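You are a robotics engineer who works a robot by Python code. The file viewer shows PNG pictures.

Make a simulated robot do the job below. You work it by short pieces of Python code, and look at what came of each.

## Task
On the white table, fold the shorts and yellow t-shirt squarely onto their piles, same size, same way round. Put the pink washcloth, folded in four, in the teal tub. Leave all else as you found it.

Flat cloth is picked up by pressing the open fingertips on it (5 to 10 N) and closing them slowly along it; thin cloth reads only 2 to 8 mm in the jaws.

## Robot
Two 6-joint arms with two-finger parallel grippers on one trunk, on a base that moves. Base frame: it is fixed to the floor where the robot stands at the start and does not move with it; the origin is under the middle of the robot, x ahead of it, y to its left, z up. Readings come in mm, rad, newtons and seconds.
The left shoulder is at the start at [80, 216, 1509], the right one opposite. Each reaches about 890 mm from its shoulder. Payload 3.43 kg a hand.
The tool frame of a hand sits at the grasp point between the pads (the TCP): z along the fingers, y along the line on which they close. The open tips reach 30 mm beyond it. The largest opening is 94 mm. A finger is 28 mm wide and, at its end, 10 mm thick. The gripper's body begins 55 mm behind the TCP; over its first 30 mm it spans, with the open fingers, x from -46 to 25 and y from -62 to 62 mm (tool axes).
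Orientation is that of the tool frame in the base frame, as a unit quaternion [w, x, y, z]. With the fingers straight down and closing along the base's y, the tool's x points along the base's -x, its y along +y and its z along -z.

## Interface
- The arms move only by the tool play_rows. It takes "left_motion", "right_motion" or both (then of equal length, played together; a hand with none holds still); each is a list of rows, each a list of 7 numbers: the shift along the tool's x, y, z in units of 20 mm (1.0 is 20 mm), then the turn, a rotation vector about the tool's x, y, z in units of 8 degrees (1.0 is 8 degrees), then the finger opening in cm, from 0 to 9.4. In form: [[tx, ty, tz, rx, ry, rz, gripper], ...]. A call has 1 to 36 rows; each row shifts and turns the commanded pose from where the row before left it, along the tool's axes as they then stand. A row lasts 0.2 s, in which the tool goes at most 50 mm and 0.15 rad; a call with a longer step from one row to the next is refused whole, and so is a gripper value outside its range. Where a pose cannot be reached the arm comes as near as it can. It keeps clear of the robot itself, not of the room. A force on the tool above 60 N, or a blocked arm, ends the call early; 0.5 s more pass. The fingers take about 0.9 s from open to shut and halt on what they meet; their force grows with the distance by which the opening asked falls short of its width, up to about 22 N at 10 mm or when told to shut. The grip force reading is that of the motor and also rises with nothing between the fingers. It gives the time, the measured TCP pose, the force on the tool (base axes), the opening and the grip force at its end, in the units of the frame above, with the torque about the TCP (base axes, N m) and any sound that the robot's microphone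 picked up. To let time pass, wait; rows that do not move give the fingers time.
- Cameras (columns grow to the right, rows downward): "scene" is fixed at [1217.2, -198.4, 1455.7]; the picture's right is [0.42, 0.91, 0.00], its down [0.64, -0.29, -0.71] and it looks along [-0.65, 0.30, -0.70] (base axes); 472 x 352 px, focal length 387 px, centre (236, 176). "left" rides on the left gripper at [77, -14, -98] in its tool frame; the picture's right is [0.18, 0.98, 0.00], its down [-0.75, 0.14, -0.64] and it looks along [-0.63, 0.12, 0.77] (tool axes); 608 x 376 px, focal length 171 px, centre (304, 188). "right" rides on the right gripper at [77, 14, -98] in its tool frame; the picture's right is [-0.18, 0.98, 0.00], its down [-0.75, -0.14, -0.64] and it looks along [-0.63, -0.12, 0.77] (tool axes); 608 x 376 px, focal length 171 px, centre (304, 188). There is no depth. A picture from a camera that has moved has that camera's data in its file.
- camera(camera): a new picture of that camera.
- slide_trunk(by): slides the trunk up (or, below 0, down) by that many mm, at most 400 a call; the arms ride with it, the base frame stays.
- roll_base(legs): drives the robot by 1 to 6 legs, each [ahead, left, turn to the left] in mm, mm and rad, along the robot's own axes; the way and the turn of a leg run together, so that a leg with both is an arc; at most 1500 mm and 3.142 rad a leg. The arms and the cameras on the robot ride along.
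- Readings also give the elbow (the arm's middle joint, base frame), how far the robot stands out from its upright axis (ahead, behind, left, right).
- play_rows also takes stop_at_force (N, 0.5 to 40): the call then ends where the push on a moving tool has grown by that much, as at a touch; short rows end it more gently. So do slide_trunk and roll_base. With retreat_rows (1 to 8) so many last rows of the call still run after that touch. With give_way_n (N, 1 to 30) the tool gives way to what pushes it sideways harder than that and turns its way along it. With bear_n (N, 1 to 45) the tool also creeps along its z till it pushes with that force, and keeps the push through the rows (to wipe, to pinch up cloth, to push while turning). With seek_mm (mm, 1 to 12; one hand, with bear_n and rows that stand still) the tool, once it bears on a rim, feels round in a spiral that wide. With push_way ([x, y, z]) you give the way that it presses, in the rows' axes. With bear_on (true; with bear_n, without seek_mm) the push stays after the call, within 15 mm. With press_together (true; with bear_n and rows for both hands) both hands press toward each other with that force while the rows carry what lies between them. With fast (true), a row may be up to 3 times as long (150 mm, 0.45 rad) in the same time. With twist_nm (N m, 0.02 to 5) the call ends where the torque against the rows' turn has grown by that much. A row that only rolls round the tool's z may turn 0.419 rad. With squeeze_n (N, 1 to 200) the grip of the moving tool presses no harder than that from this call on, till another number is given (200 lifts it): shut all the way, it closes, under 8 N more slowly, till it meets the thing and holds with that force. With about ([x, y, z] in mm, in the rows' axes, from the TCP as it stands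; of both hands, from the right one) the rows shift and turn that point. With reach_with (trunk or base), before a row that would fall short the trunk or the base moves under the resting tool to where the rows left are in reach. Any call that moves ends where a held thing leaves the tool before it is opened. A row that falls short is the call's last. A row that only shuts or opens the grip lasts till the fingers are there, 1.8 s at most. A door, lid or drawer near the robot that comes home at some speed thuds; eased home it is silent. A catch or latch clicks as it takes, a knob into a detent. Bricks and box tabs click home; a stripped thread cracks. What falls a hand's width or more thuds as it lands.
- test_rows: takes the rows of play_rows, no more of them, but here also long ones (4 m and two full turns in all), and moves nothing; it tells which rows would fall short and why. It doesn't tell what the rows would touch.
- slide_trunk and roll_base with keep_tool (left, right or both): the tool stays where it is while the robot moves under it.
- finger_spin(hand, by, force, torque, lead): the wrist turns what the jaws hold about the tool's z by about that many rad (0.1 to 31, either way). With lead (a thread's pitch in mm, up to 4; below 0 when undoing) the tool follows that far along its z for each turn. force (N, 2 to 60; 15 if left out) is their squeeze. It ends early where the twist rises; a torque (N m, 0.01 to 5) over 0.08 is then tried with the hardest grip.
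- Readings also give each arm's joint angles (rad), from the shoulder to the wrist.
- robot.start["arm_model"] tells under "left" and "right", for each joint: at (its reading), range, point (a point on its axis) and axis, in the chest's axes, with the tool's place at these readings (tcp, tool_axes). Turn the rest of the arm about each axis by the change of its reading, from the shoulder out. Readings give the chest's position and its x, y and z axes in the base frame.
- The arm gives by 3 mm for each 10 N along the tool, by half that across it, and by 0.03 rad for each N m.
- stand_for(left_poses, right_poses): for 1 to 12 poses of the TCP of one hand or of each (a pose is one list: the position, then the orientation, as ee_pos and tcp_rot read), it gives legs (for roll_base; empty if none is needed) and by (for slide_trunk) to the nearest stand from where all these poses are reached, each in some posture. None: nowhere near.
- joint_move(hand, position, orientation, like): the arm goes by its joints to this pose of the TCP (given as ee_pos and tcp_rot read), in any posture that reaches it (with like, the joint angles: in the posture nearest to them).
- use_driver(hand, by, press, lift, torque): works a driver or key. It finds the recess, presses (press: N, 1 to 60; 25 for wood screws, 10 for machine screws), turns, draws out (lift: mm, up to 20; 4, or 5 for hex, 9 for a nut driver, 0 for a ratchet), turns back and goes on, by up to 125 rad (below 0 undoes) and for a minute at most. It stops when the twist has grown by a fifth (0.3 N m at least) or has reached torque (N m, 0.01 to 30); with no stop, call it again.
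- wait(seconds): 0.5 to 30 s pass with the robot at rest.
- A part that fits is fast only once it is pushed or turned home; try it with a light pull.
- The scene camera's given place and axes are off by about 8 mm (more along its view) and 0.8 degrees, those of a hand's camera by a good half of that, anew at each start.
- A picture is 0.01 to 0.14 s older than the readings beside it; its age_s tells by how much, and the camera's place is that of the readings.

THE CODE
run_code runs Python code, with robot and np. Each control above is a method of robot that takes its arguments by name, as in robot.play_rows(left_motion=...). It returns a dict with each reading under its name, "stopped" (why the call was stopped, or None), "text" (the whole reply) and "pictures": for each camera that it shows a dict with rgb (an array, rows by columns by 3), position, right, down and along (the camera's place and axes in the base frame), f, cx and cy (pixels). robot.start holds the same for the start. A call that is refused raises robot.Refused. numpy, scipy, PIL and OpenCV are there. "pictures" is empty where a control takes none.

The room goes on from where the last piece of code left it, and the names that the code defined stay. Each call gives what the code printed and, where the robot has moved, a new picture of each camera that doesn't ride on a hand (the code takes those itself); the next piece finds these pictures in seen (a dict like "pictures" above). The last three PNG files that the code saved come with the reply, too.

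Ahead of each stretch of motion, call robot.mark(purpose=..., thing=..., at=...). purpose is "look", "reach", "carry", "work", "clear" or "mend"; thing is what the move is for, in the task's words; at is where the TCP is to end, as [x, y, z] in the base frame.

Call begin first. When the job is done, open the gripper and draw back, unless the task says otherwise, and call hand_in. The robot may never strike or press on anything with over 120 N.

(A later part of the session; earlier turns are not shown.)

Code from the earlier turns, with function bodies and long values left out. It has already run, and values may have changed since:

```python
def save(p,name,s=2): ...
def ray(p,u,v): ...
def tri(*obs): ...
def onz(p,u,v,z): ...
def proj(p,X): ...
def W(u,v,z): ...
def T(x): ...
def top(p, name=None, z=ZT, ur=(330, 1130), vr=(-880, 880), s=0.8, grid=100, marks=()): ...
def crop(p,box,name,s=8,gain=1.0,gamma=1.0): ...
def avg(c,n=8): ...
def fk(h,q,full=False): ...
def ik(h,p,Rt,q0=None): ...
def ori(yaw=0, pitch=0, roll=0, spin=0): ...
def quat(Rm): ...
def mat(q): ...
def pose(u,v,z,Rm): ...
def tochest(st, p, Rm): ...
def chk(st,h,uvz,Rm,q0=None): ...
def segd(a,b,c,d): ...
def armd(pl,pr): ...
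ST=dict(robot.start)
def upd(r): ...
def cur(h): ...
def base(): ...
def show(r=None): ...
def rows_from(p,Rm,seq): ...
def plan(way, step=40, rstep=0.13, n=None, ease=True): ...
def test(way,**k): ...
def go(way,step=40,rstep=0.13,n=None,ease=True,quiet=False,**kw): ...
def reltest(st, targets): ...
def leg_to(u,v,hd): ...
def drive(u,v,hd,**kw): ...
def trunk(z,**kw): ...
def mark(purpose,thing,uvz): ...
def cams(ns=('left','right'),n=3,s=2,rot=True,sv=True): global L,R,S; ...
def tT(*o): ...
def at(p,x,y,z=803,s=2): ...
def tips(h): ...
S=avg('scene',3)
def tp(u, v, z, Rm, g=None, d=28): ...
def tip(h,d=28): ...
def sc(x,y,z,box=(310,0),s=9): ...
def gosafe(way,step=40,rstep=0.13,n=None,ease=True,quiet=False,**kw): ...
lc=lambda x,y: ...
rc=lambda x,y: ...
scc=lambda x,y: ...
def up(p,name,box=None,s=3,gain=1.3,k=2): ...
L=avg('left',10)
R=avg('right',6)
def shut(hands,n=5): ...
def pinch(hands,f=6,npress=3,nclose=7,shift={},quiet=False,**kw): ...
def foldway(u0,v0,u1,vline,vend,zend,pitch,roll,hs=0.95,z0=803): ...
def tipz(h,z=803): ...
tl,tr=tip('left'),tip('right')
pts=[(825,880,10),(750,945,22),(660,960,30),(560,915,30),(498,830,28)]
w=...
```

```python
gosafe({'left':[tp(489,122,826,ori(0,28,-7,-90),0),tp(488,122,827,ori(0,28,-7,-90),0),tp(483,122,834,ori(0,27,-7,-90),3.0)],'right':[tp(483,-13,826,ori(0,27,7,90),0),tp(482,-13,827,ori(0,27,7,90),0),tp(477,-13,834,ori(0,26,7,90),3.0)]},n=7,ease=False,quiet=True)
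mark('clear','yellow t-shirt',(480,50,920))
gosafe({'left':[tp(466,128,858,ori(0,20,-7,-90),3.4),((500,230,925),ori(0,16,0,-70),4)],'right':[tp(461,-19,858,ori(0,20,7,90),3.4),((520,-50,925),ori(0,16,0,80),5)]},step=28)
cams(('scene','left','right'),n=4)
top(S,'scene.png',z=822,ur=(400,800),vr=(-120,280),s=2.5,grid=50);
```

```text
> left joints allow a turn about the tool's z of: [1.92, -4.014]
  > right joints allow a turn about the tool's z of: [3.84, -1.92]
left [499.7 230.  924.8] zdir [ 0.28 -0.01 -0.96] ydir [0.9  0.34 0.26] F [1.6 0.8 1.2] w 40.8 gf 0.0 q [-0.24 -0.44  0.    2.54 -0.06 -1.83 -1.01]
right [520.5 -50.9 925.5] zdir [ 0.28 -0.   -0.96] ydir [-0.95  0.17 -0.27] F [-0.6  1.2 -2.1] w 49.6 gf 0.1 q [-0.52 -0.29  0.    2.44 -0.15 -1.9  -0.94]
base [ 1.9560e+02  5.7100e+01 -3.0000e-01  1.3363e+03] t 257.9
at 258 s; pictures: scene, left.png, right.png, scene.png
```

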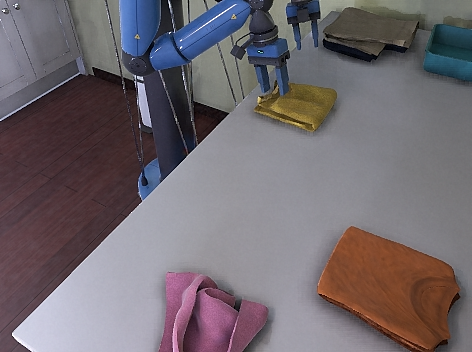

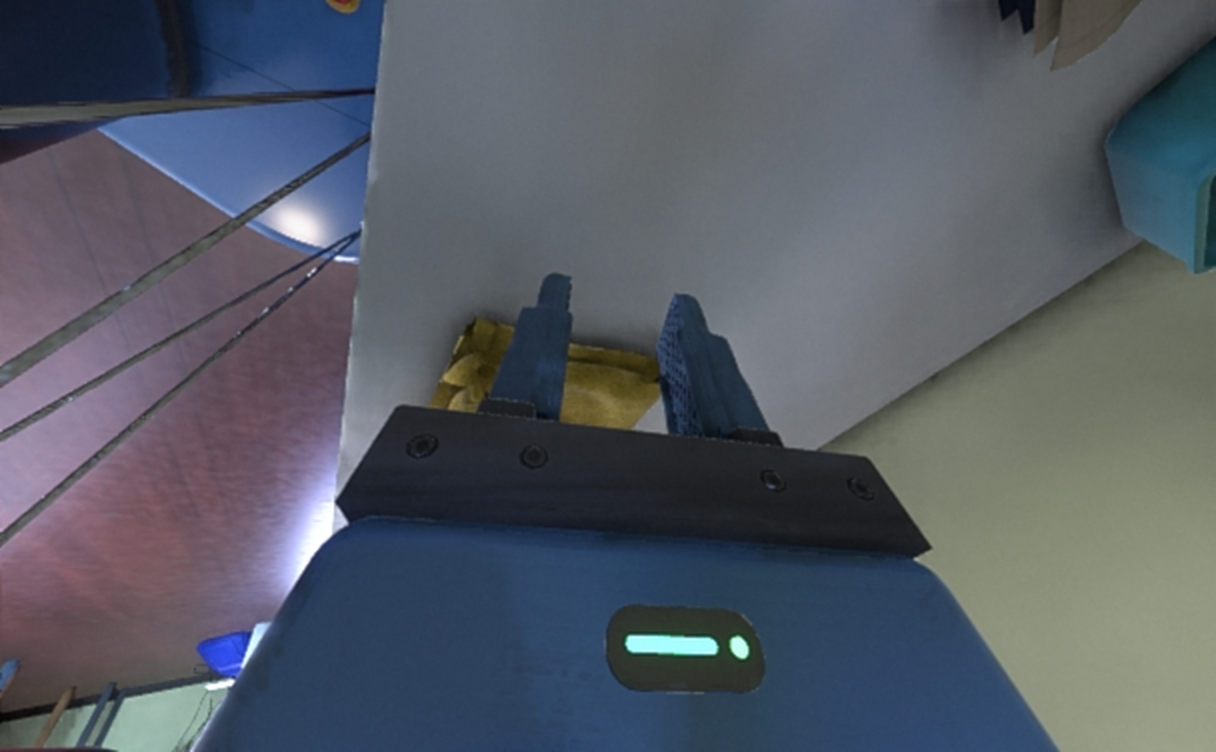

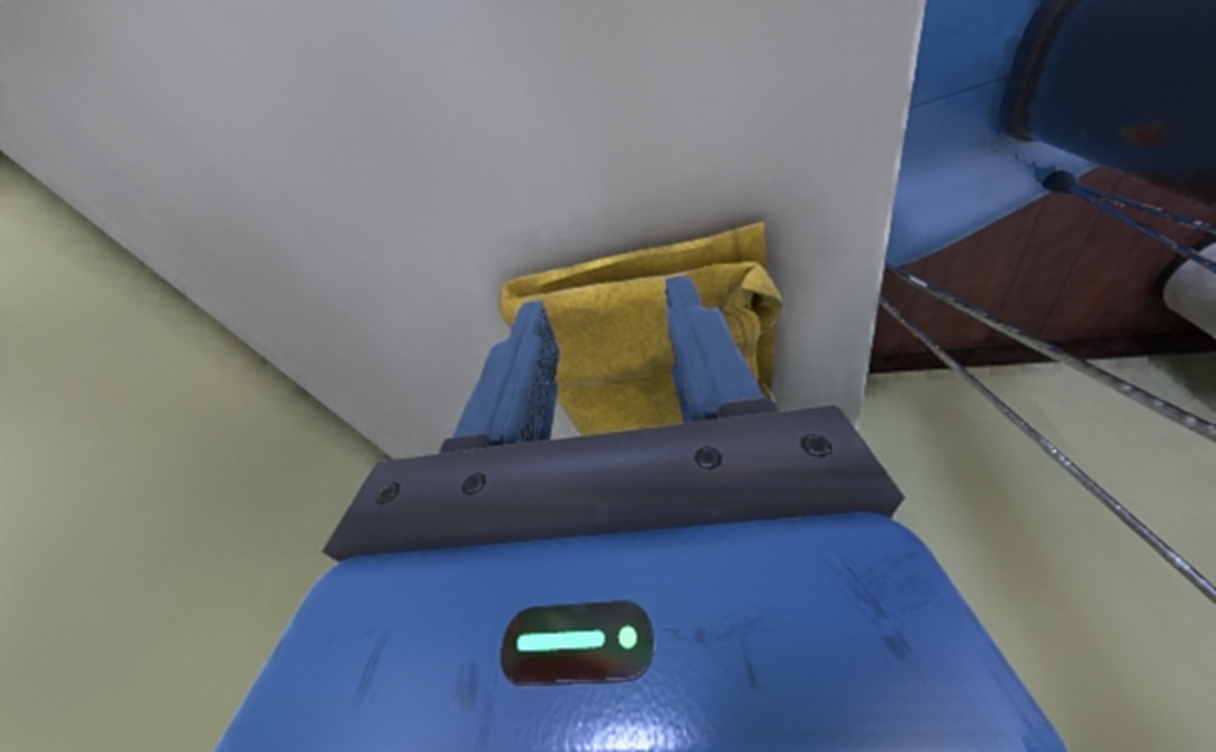

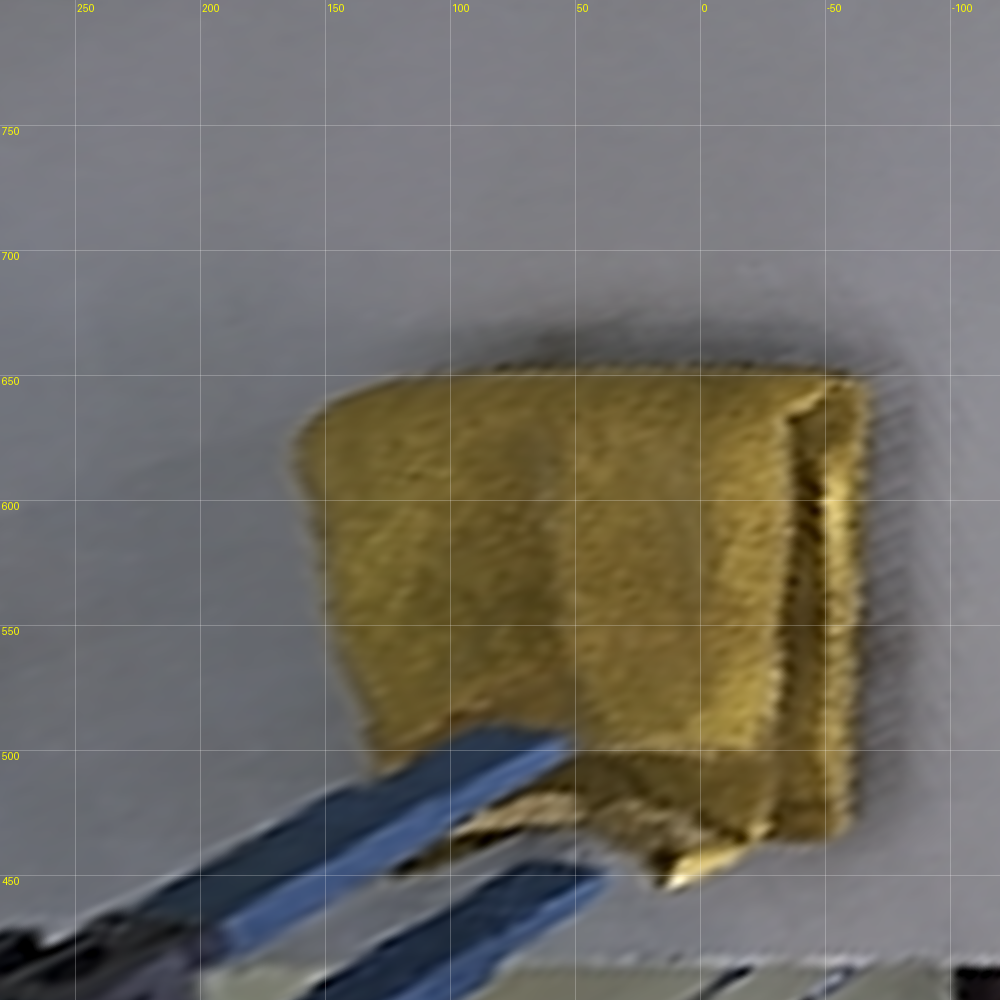

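```python
up(R,'a.png',(330,95,410,215),8,1.1,k=0)
up(L,'b.png',(205,145,275,215),10,1.6,k=0)
crop(S,(245,70,345,140),'c.png',11,1.4)
```

```text
at 258 s; pictures: a.png, b.png, c.png
```

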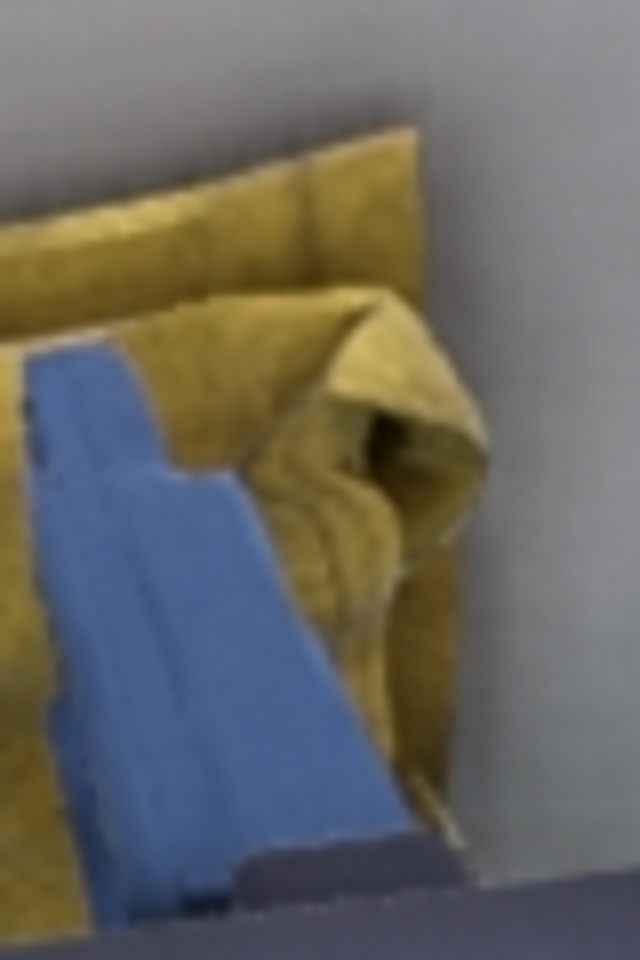

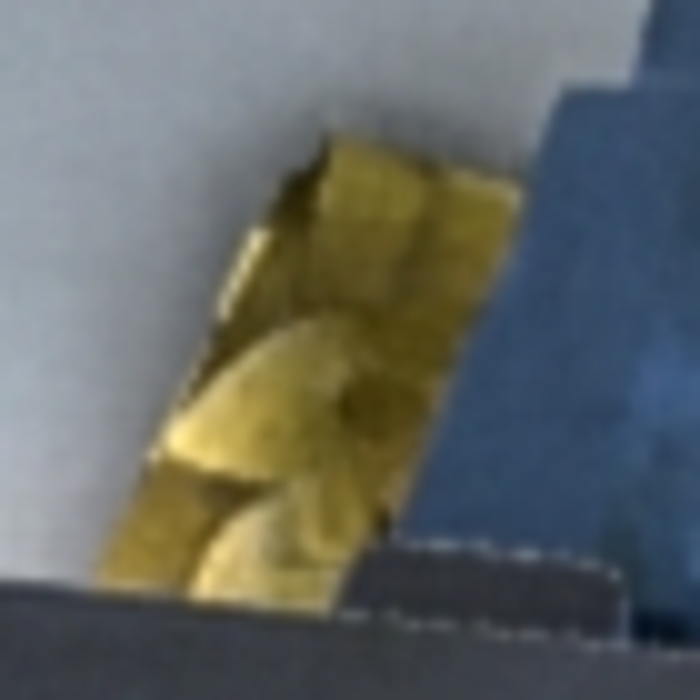

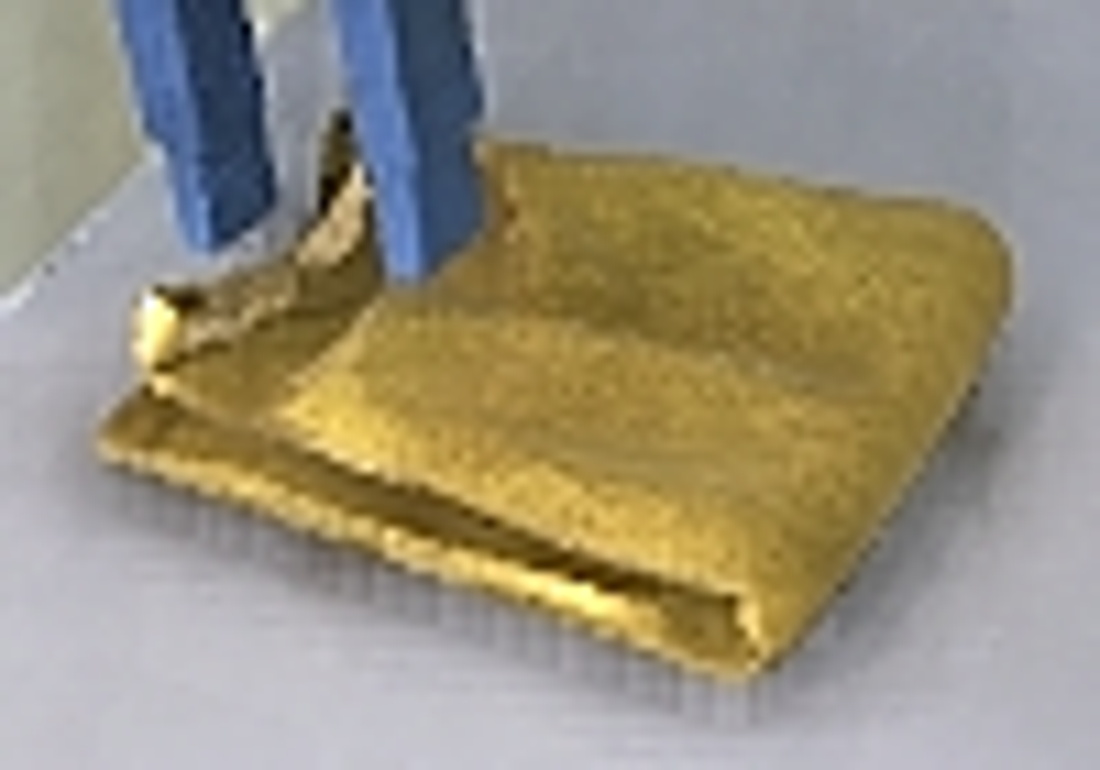

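```python
mark('reach','yellow t-shirt',(580,40,915))
gosafe({'right':[((575,35,915),ori(0,12,0,15),7)]},step=30)
cams(('scene','left','right'),n=5,sv=False)
top(R,'a.png',z=825,ur=(420,700),vr=(-100,200),s=3,grid=50)
up(R,'b.png',(170,0,470,190),4,1.2,k=2)
crop(S,(245,70,345,140),'c.png',11,1.4)
```

```text
> right joints allow a turn about the tool's z of: [2.618, -3.316]
left [499.8 230.  924.5] zdir [ 0.28 -0.01 -0.96] ydir [0.9  0.34 0.26] F [1.8 0.6 1. ] w 40.8 gf 0.0 q [-0.24 -0.44  0.    2.54 -0.06 -1.83 -1.  ]
right [574.7  36.4 914.8] zdir [ 0.2  -0.   -0.98] ydir [-0.25  0.97 -0.06] F [-0.7  1.1 -1.4] w 69.6 gf 0.0 q [-0.65  0.    0.    2.14 -0.13 -1.98  0.32]
base [ 1.9600e+02  5.7200e+01 -3.0000e-01  1.3363e+03] t 260.6
at 261 s; pictures: scene, a.png, b.png, c.png
```

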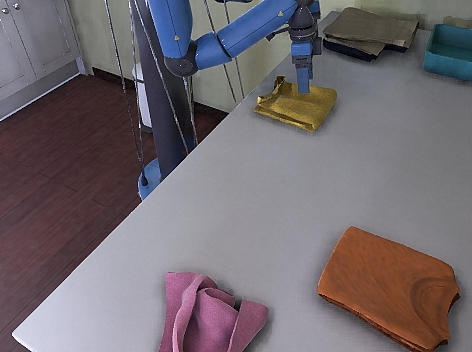

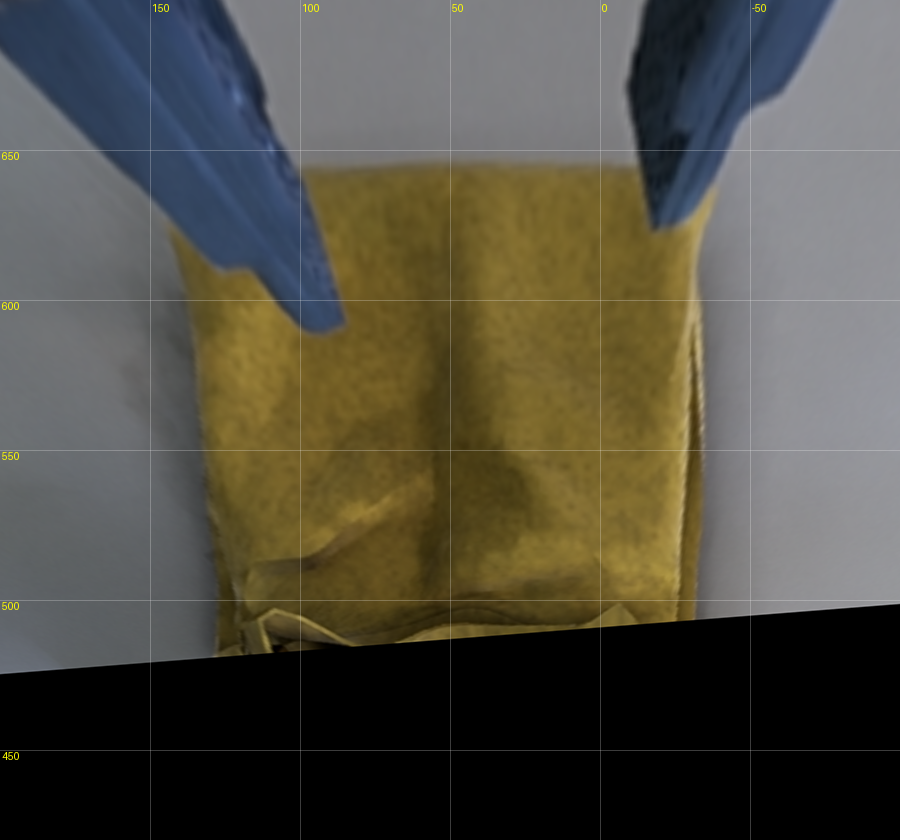

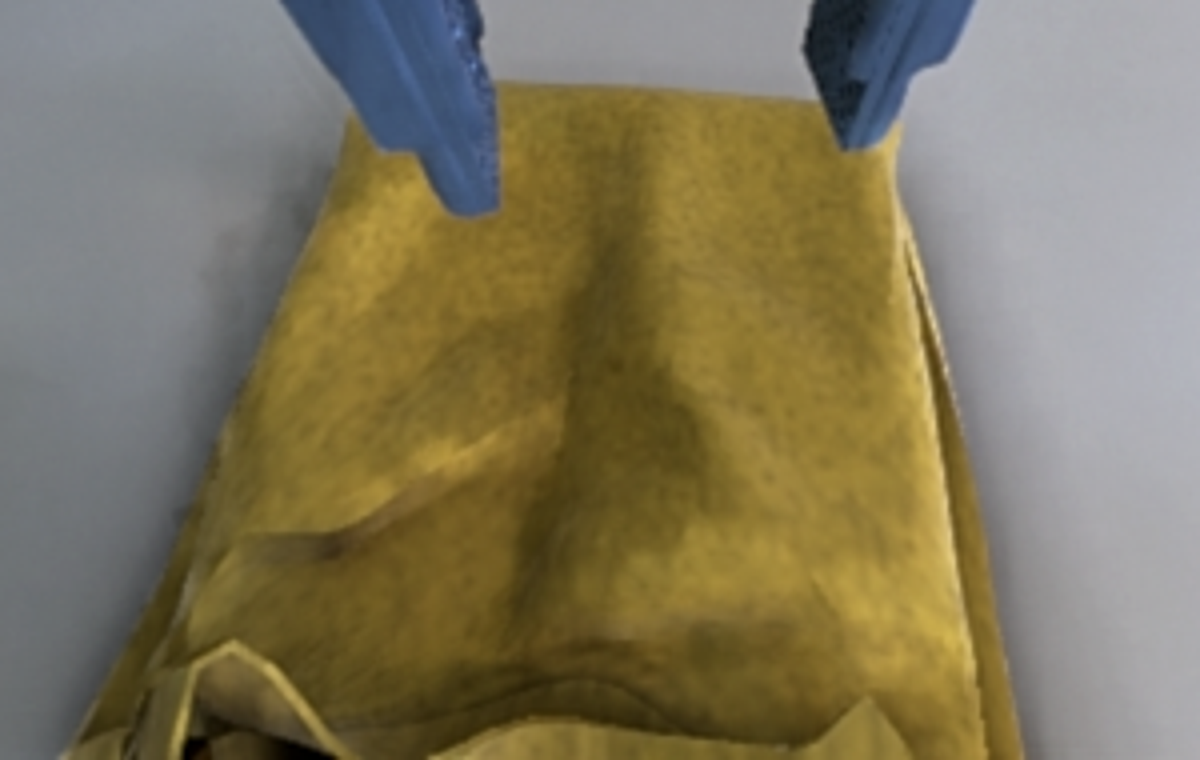

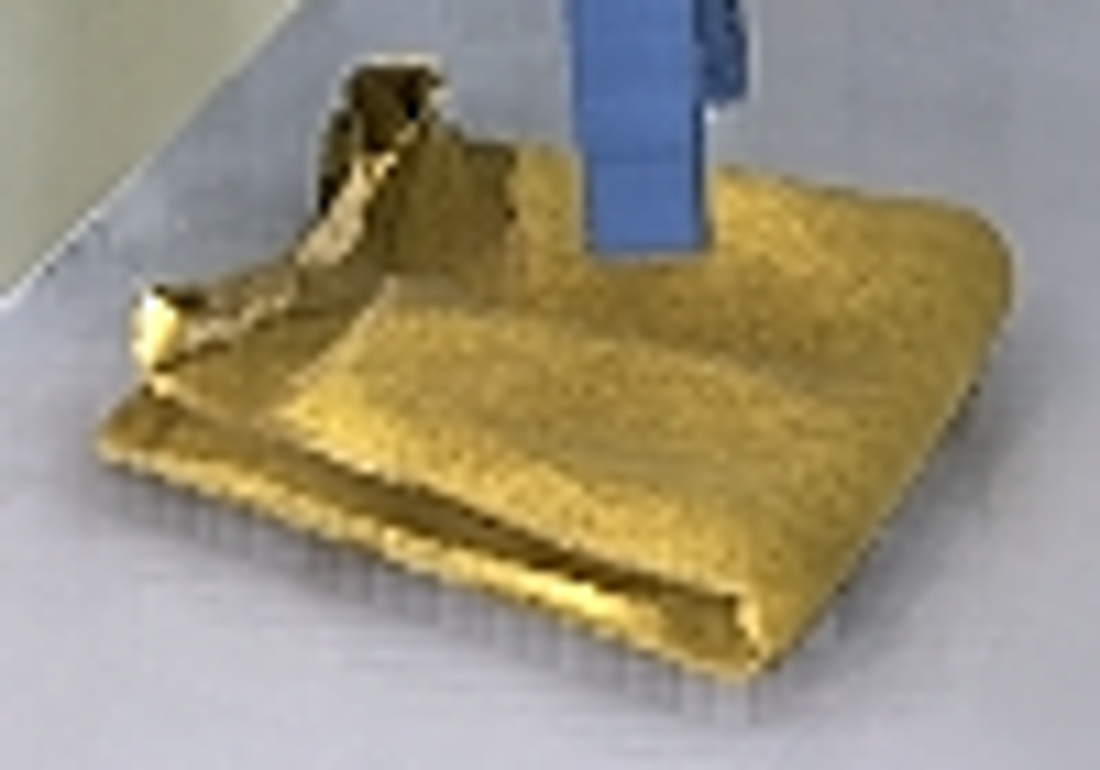

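```python
print('neck tips',tT((R,470-235/4,190-645/4),(S,245+420/11,70+65/11)),tT((R,470-868/4,190-700/4),(S,245+160/11,70+295/11)))
print('surface',tT((R,470-290/4,190-545/4),(S,245+515/11,70+150/11)))
w={'right':[tp(545,50,850,ori(0,6),9.4),tp(520,50,828,ori(0,5),9.4),tp(480,50,824,ori(0,3),9.4),tp(452,50,820,ori(0,0),9.4)],'left':[((510,260,925),None,None)]*4}
test(w,step=15)
```

```text
neck tips (array([489.6,  87.3, 867. ]), [2.7, 2.7]) (array([479.8,  -9.7, 845. ]), [18.2, 18.2])
surface (array([510.2, 100.6, 838.6]), [1.4, 1.4])
13 rows: every row is in reach
at 261 s; pictures: scene
```

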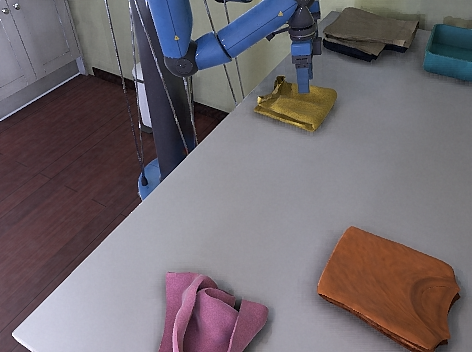

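```python
mark('mend','yellow t-shirt',(456,48,840))
w={'right':[tp(545,46,858,ori(0,6),8.8),tp(520,46,842,ori(0,5),8.8),tp(485,47,832,ori(0,3),8.8),tp(460,47,818,ori(0,0),8.8)]}
gosafe(w,step=14,quiet=True)
r=upd(robot.play_rows(right_motion=[[0,0,0,0,0,0,8.8]]*4,bear_n=3));show(r)
cams(('scene','left','right'),n=2)
crop(S,(235,60,345,140),'scene.png',10,1.4)
```

```text
> right joints allow a turn about the tool's z of: [2.094, -3.84]
left [499.8 230.  924.5] zdir [ 0.28 -0.01 -0.96] ydir [0.9  0.34 0.26] F [1.7 0.7 1.2] w 40.8 gf 0.0 q [-0.24 -0.44  0.    2.54 -0.06 -1.83 -1.  ]
right [460.3  47.2 842.1] zdir [ 0.  0. -1.] ydir [-0.  1.  0.] F [ 0.5  1.  -0.5] w 86.4 gf 0.0 q [-0.84 -0.2   0.    2.12  0.   -1.91  0.84]
base [ 1.9600e+02  5.7200e+01 -3.0000e-01  1.3363e+03] t 264.6
at 267 s; pictures: scene, left.png, right.png, scene.png
```

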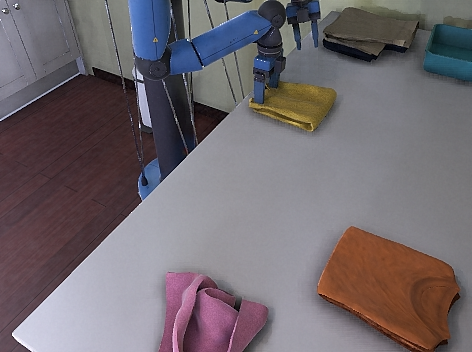

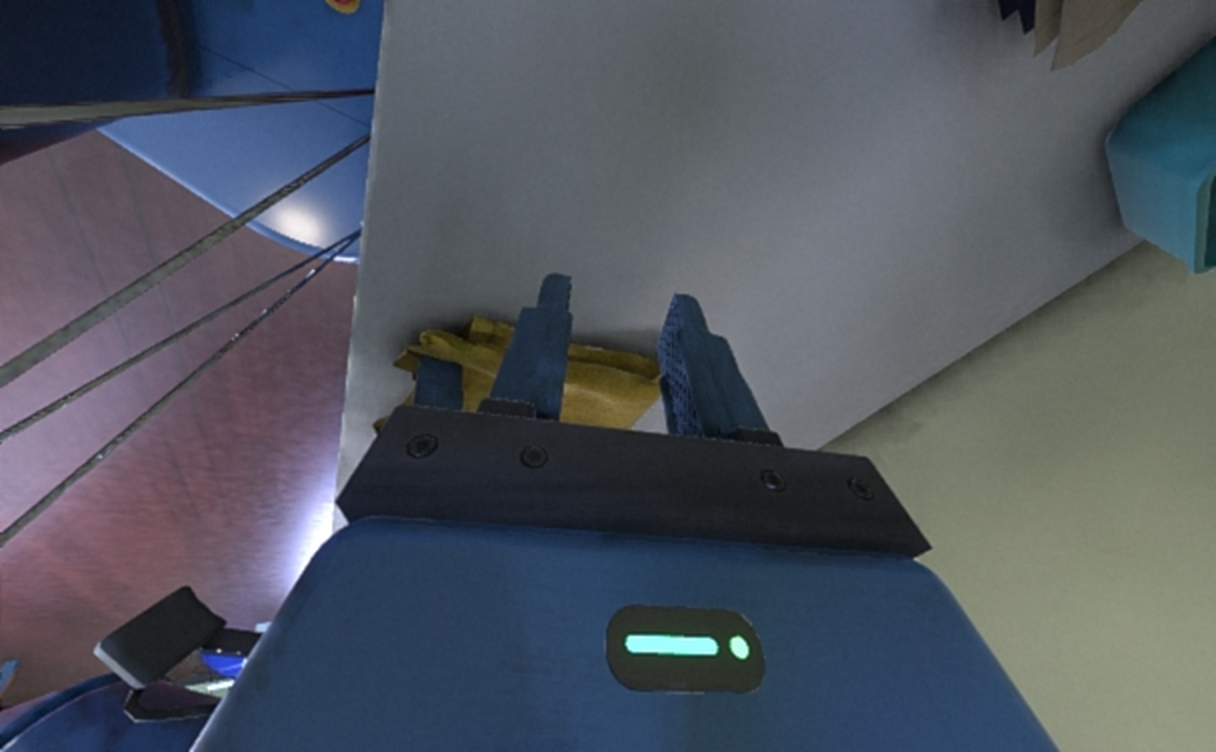

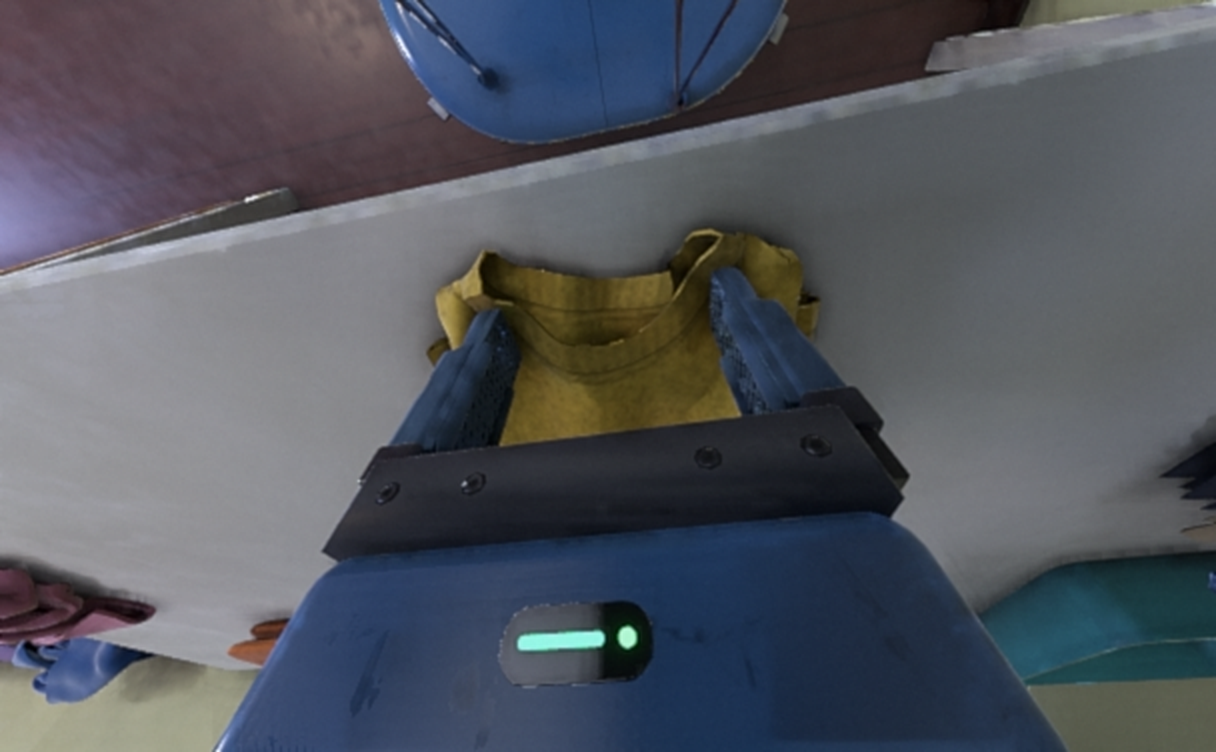

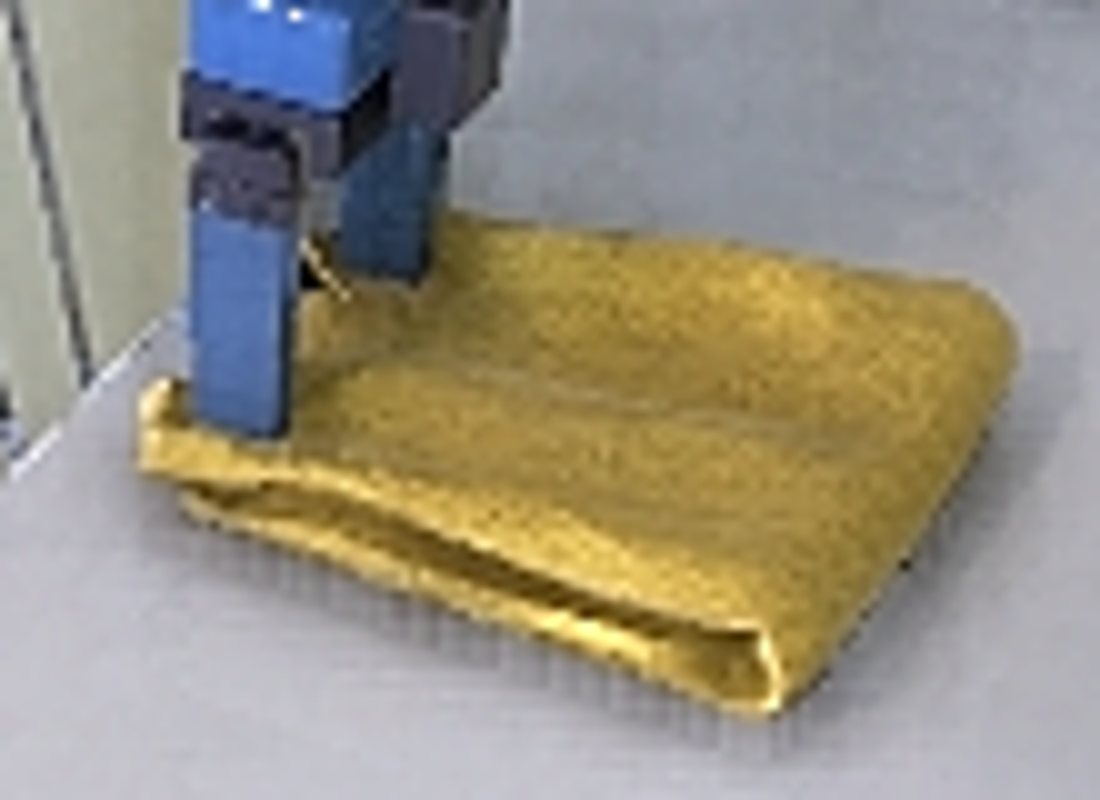

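```python
w={'right':[tp(450,47,813,ori(0,0),8.8),tp(436,47,807,ori(0,0),8.8),tp(432,47,815,ori(0,0),8.8),tp(440,47,850,ori(0,6),8.8),tp(530,47,885,ori(0,14,0,25),7)]}
gosafe(w,step=16)
cams(('scene','left','right'),n=4,sv=False)
top(R,'a.png',z=822,ur=(400,700),vr=(-100,200),s=3,grid=50)
top(S,'b.png',z=822,ur=(400,700),vr=(-100,200),s=3,grid=50)
crop(S,(235,60,345,140),'c.png',10,1.4)
```

```text
> right joints allow a turn about the tool's z of: [2.618, -3.142]
left [499.8 230.  924.6] zdir [ 0.28 -0.01 -0.96] ydir [0.9  0.34 0.26] F [1.5 0.8 1.3] w 40.8 gf 0.1 q [-0.24 -0.44  0.    2.54 -0.06 -1.83 -1.  ]
right [524.   46.4 912. ] zdir [ 0.24  0.   -0.97] ydir [-0.41  0.91 -0.1 ] F [-0.5  1.1 -0.4] w 69.6 gf 0.0 q [-0.8  -0.1   0.    2.24 -0.18 -1.96  0.27]
base [ 1.9600e+02  5.7200e+01 -3.0000e-01  1.3363e+03] t 271.1
at 271 s; pictures: scene, a.png, b.png, c.png
```

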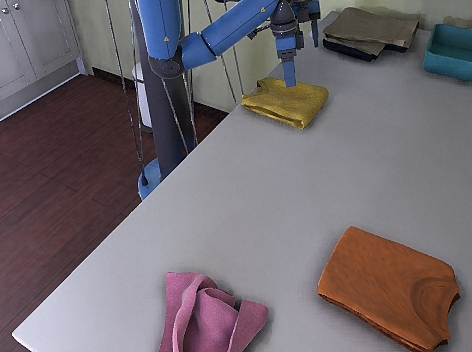

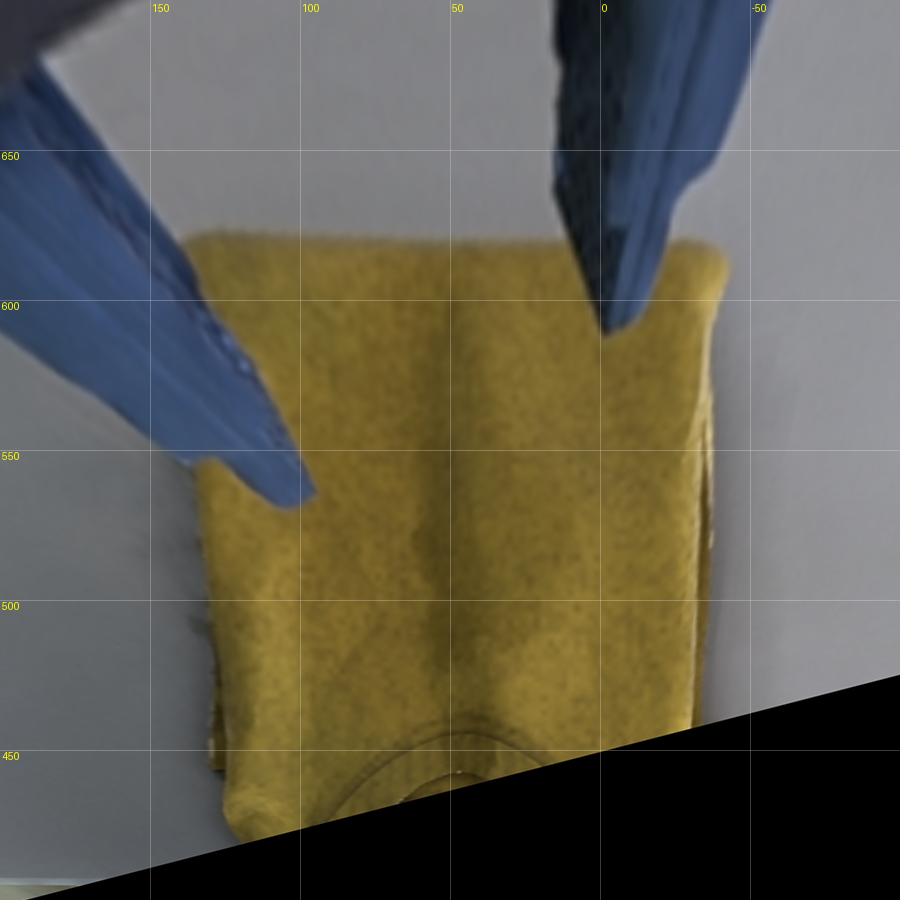

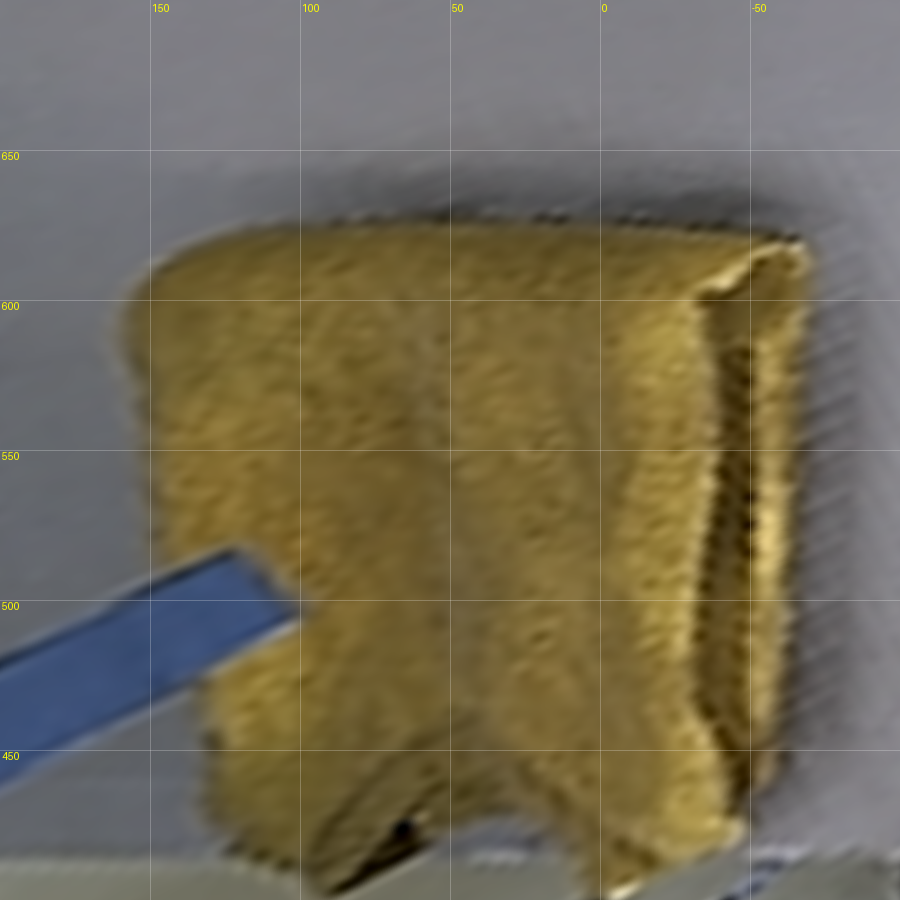

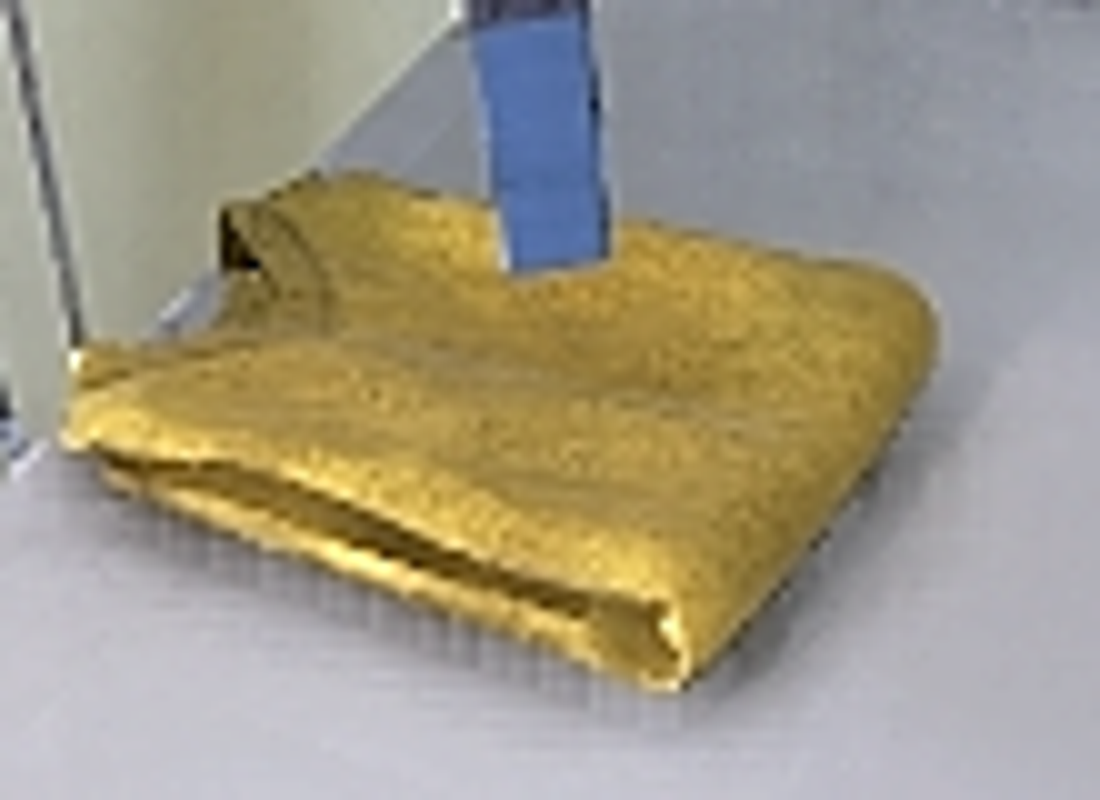

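```python
mark('reach','yellow t-shirt',(530,48,838))
gosafe({'right':[tp(531,48,845,ori(5,3),9.0),tp(530,48,814,ori(0,0),9.0)],'left':[((520,290,925),None,None)]*2},step=20,quiet=True)
r=upd(robot.play_rows(right_motion=[[0,0,0,0,0,0,9.0]]*6,bear_n=5));show(r)
cams(('scene',),n=2,sv=False);crop(S,(235,50,345,140),'c.png',9,1.4)
```

```text
> right joints allow a turn about the tool's z of: [2.269, -3.665]
left [519.9 290.6 925.9] zdir [ 0.27 -0.01 -0.96] ydir [0.9  0.34 0.26] F [-0.4  0.4  0. ] w 40.8 gf 0.0 q [ 0.11 -0.39  0.    2.51  0.04 -1.85 -1.31]
right [530.3  47.9 842. ] zdir [ 0.   -0.01 -1.  ] ydir [ 0.    1.   -0.01] F [-0.6  1.2  4.9] w 90.4 gf 0.0 q [-0.69 -0.05  0.    1.97 -0.01 -1.92  0.69]
base [ 1.9570e+02  5.7300e+01 -3.0000e-01  1.3363e+03] t 274.5
at 275 s; pictures: scene, c.png
```

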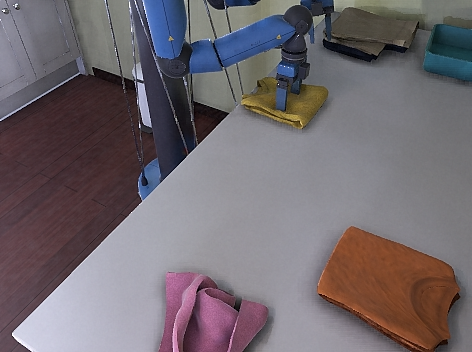

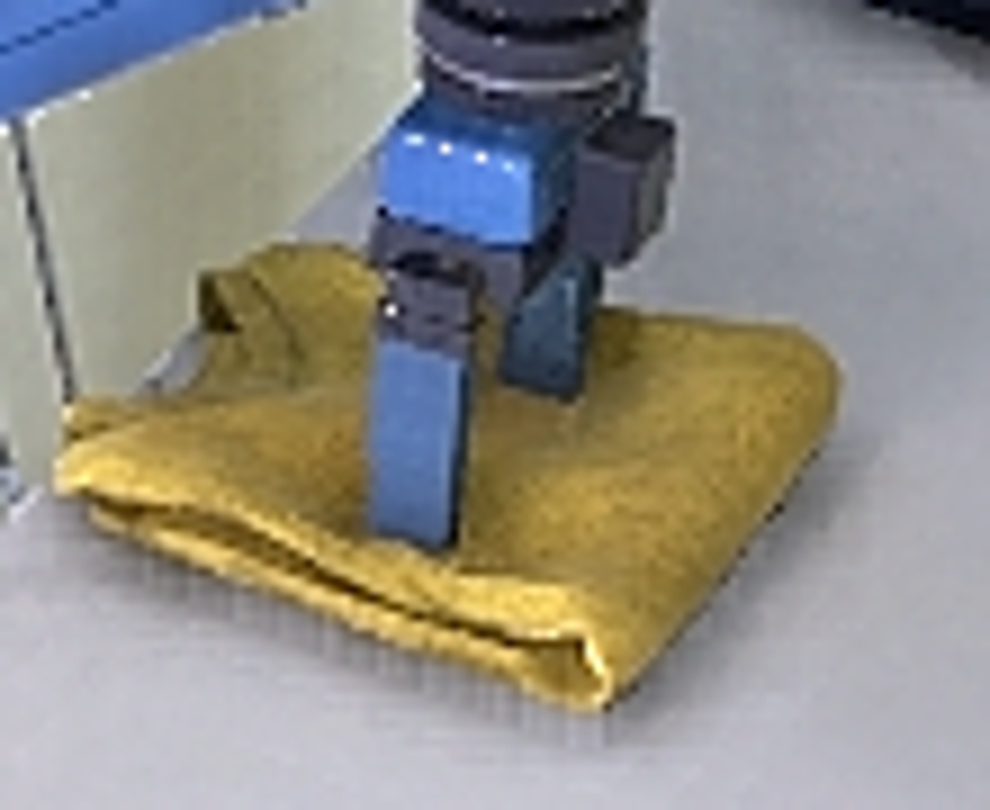

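```python
mark('work','yellow t-shirt',(448,48,842))
z0=T(cur('right')[0])[2]
gosafe({'right':[((560,48,z0),ori(25),9.0),((565,48,z0),ori(80),9.0)]},step=15,rstep=0.12,bear_n=4)
cams(('scene',),n=2,sv=False);crop(S,(235,50,355,150),'c.png',9,1.4)
```

```text
> right joints allow a turn about the tool's z of: [3.665, -2.094]
left [519.9 290.6 926. ] zdir [ 0.27 -0.01 -0.96] ydir [0.9  0.34 0.26] F [-0.4  0.2 -0.1] w 40.8 gf 0.0 q [ 0.11 -0.39  0.    2.51  0.04 -1.85 -1.31]
right [564.3  47.6 842. ] zdir [ 0.  0. -1.] ydir [-0.98  0.18 -0.  ] F [-1.   1.3  4.5] w 89.2 gf 0.0 q [-0.62  0.02  0.    1.9   0.   -1.91 -0.77]
base [ 1.9570e+02  5.7300e+01 -3.0000e-01  1.3363e+03] t 278.1
at 278 s; pictures: scene, c.png
```

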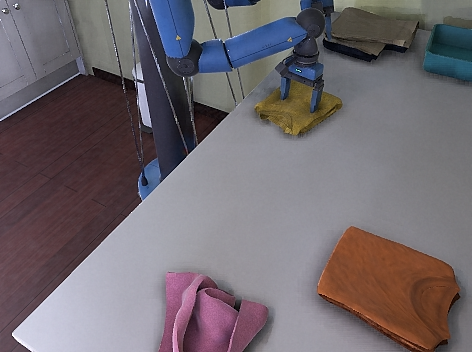

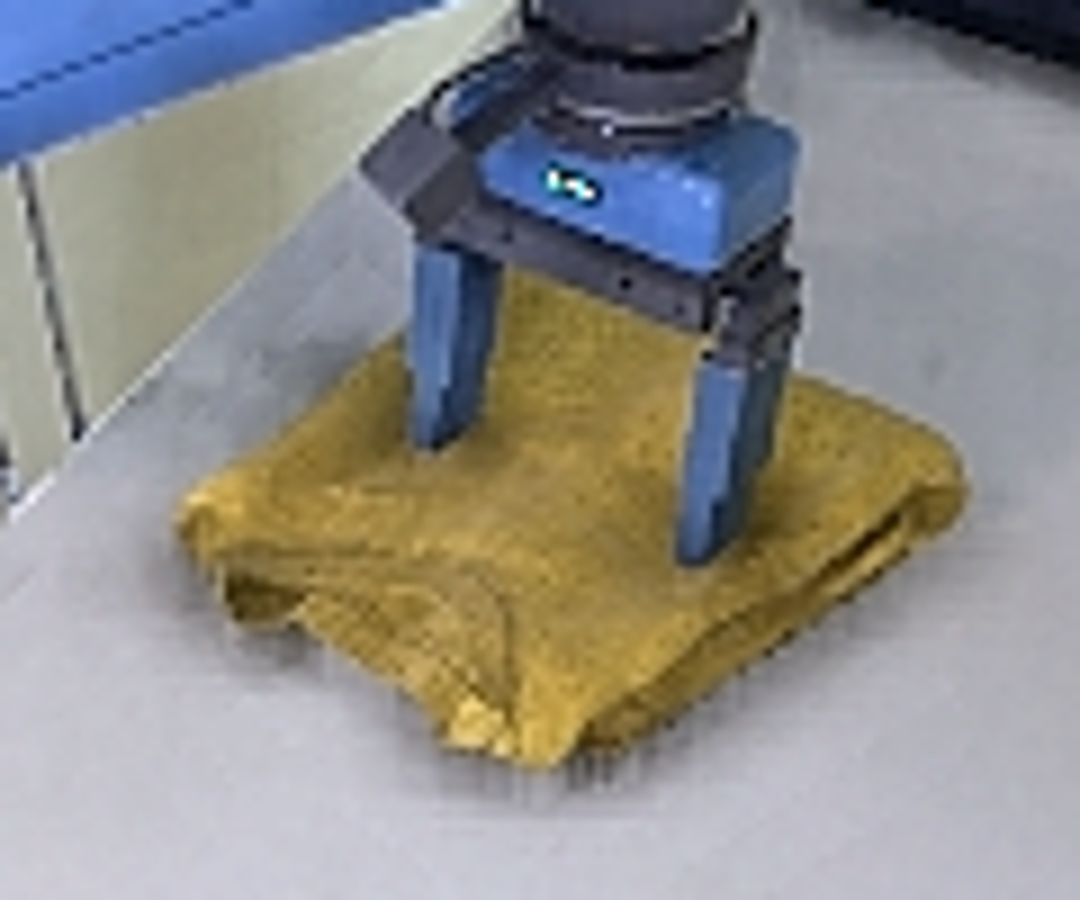

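```python
gosafe({'right':[((560,48,z0),ori(135),9.0),((520,48,z0),ori(178),9.0),((447,48,z0),ori(180),9.0)]},step=15,rstep=0.13,bear_n=4)
cams(('scene','right','left'),n=3,sv=False);crop(S,(215,40,355,150),'c.png',8,1.4)
top(S,'a.png',z=822,ur=(320,620),vr=(-100,200),s=3,grid=50)
top(R,'b.png',z=822,ur=(320,620),vr=(-100,200),s=3,grid=50);
```

```text
> right joints allow a turn about the tool's z of: [5.236, -0.698]
left [520.1 290.5 926. ] zdir [ 0.27 -0.01 -0.96] ydir [0.9  0.34 0.26] F [-0.3  0.4 -0.2] w 40.8 gf 0.1 q [ 0.11 -0.39  0.    2.51  0.04 -1.85 -1.31]
right [448.2  48.2 842.1] zdir [-0.    0.01 -1.  ] ydir [ 0.   -1.   -0.01] F [1.4 1.  3.8] w 89.6 gf 0.1 q [-0.87 -0.22  0.    2.13  0.01 -1.91 -2.27]
base [ 1.9600e+02  5.7100e+01 -3.0000e-01  1.3363e+03] t 285.8
at 286 s; pictures: scene, c.png, a.png, b.png
```

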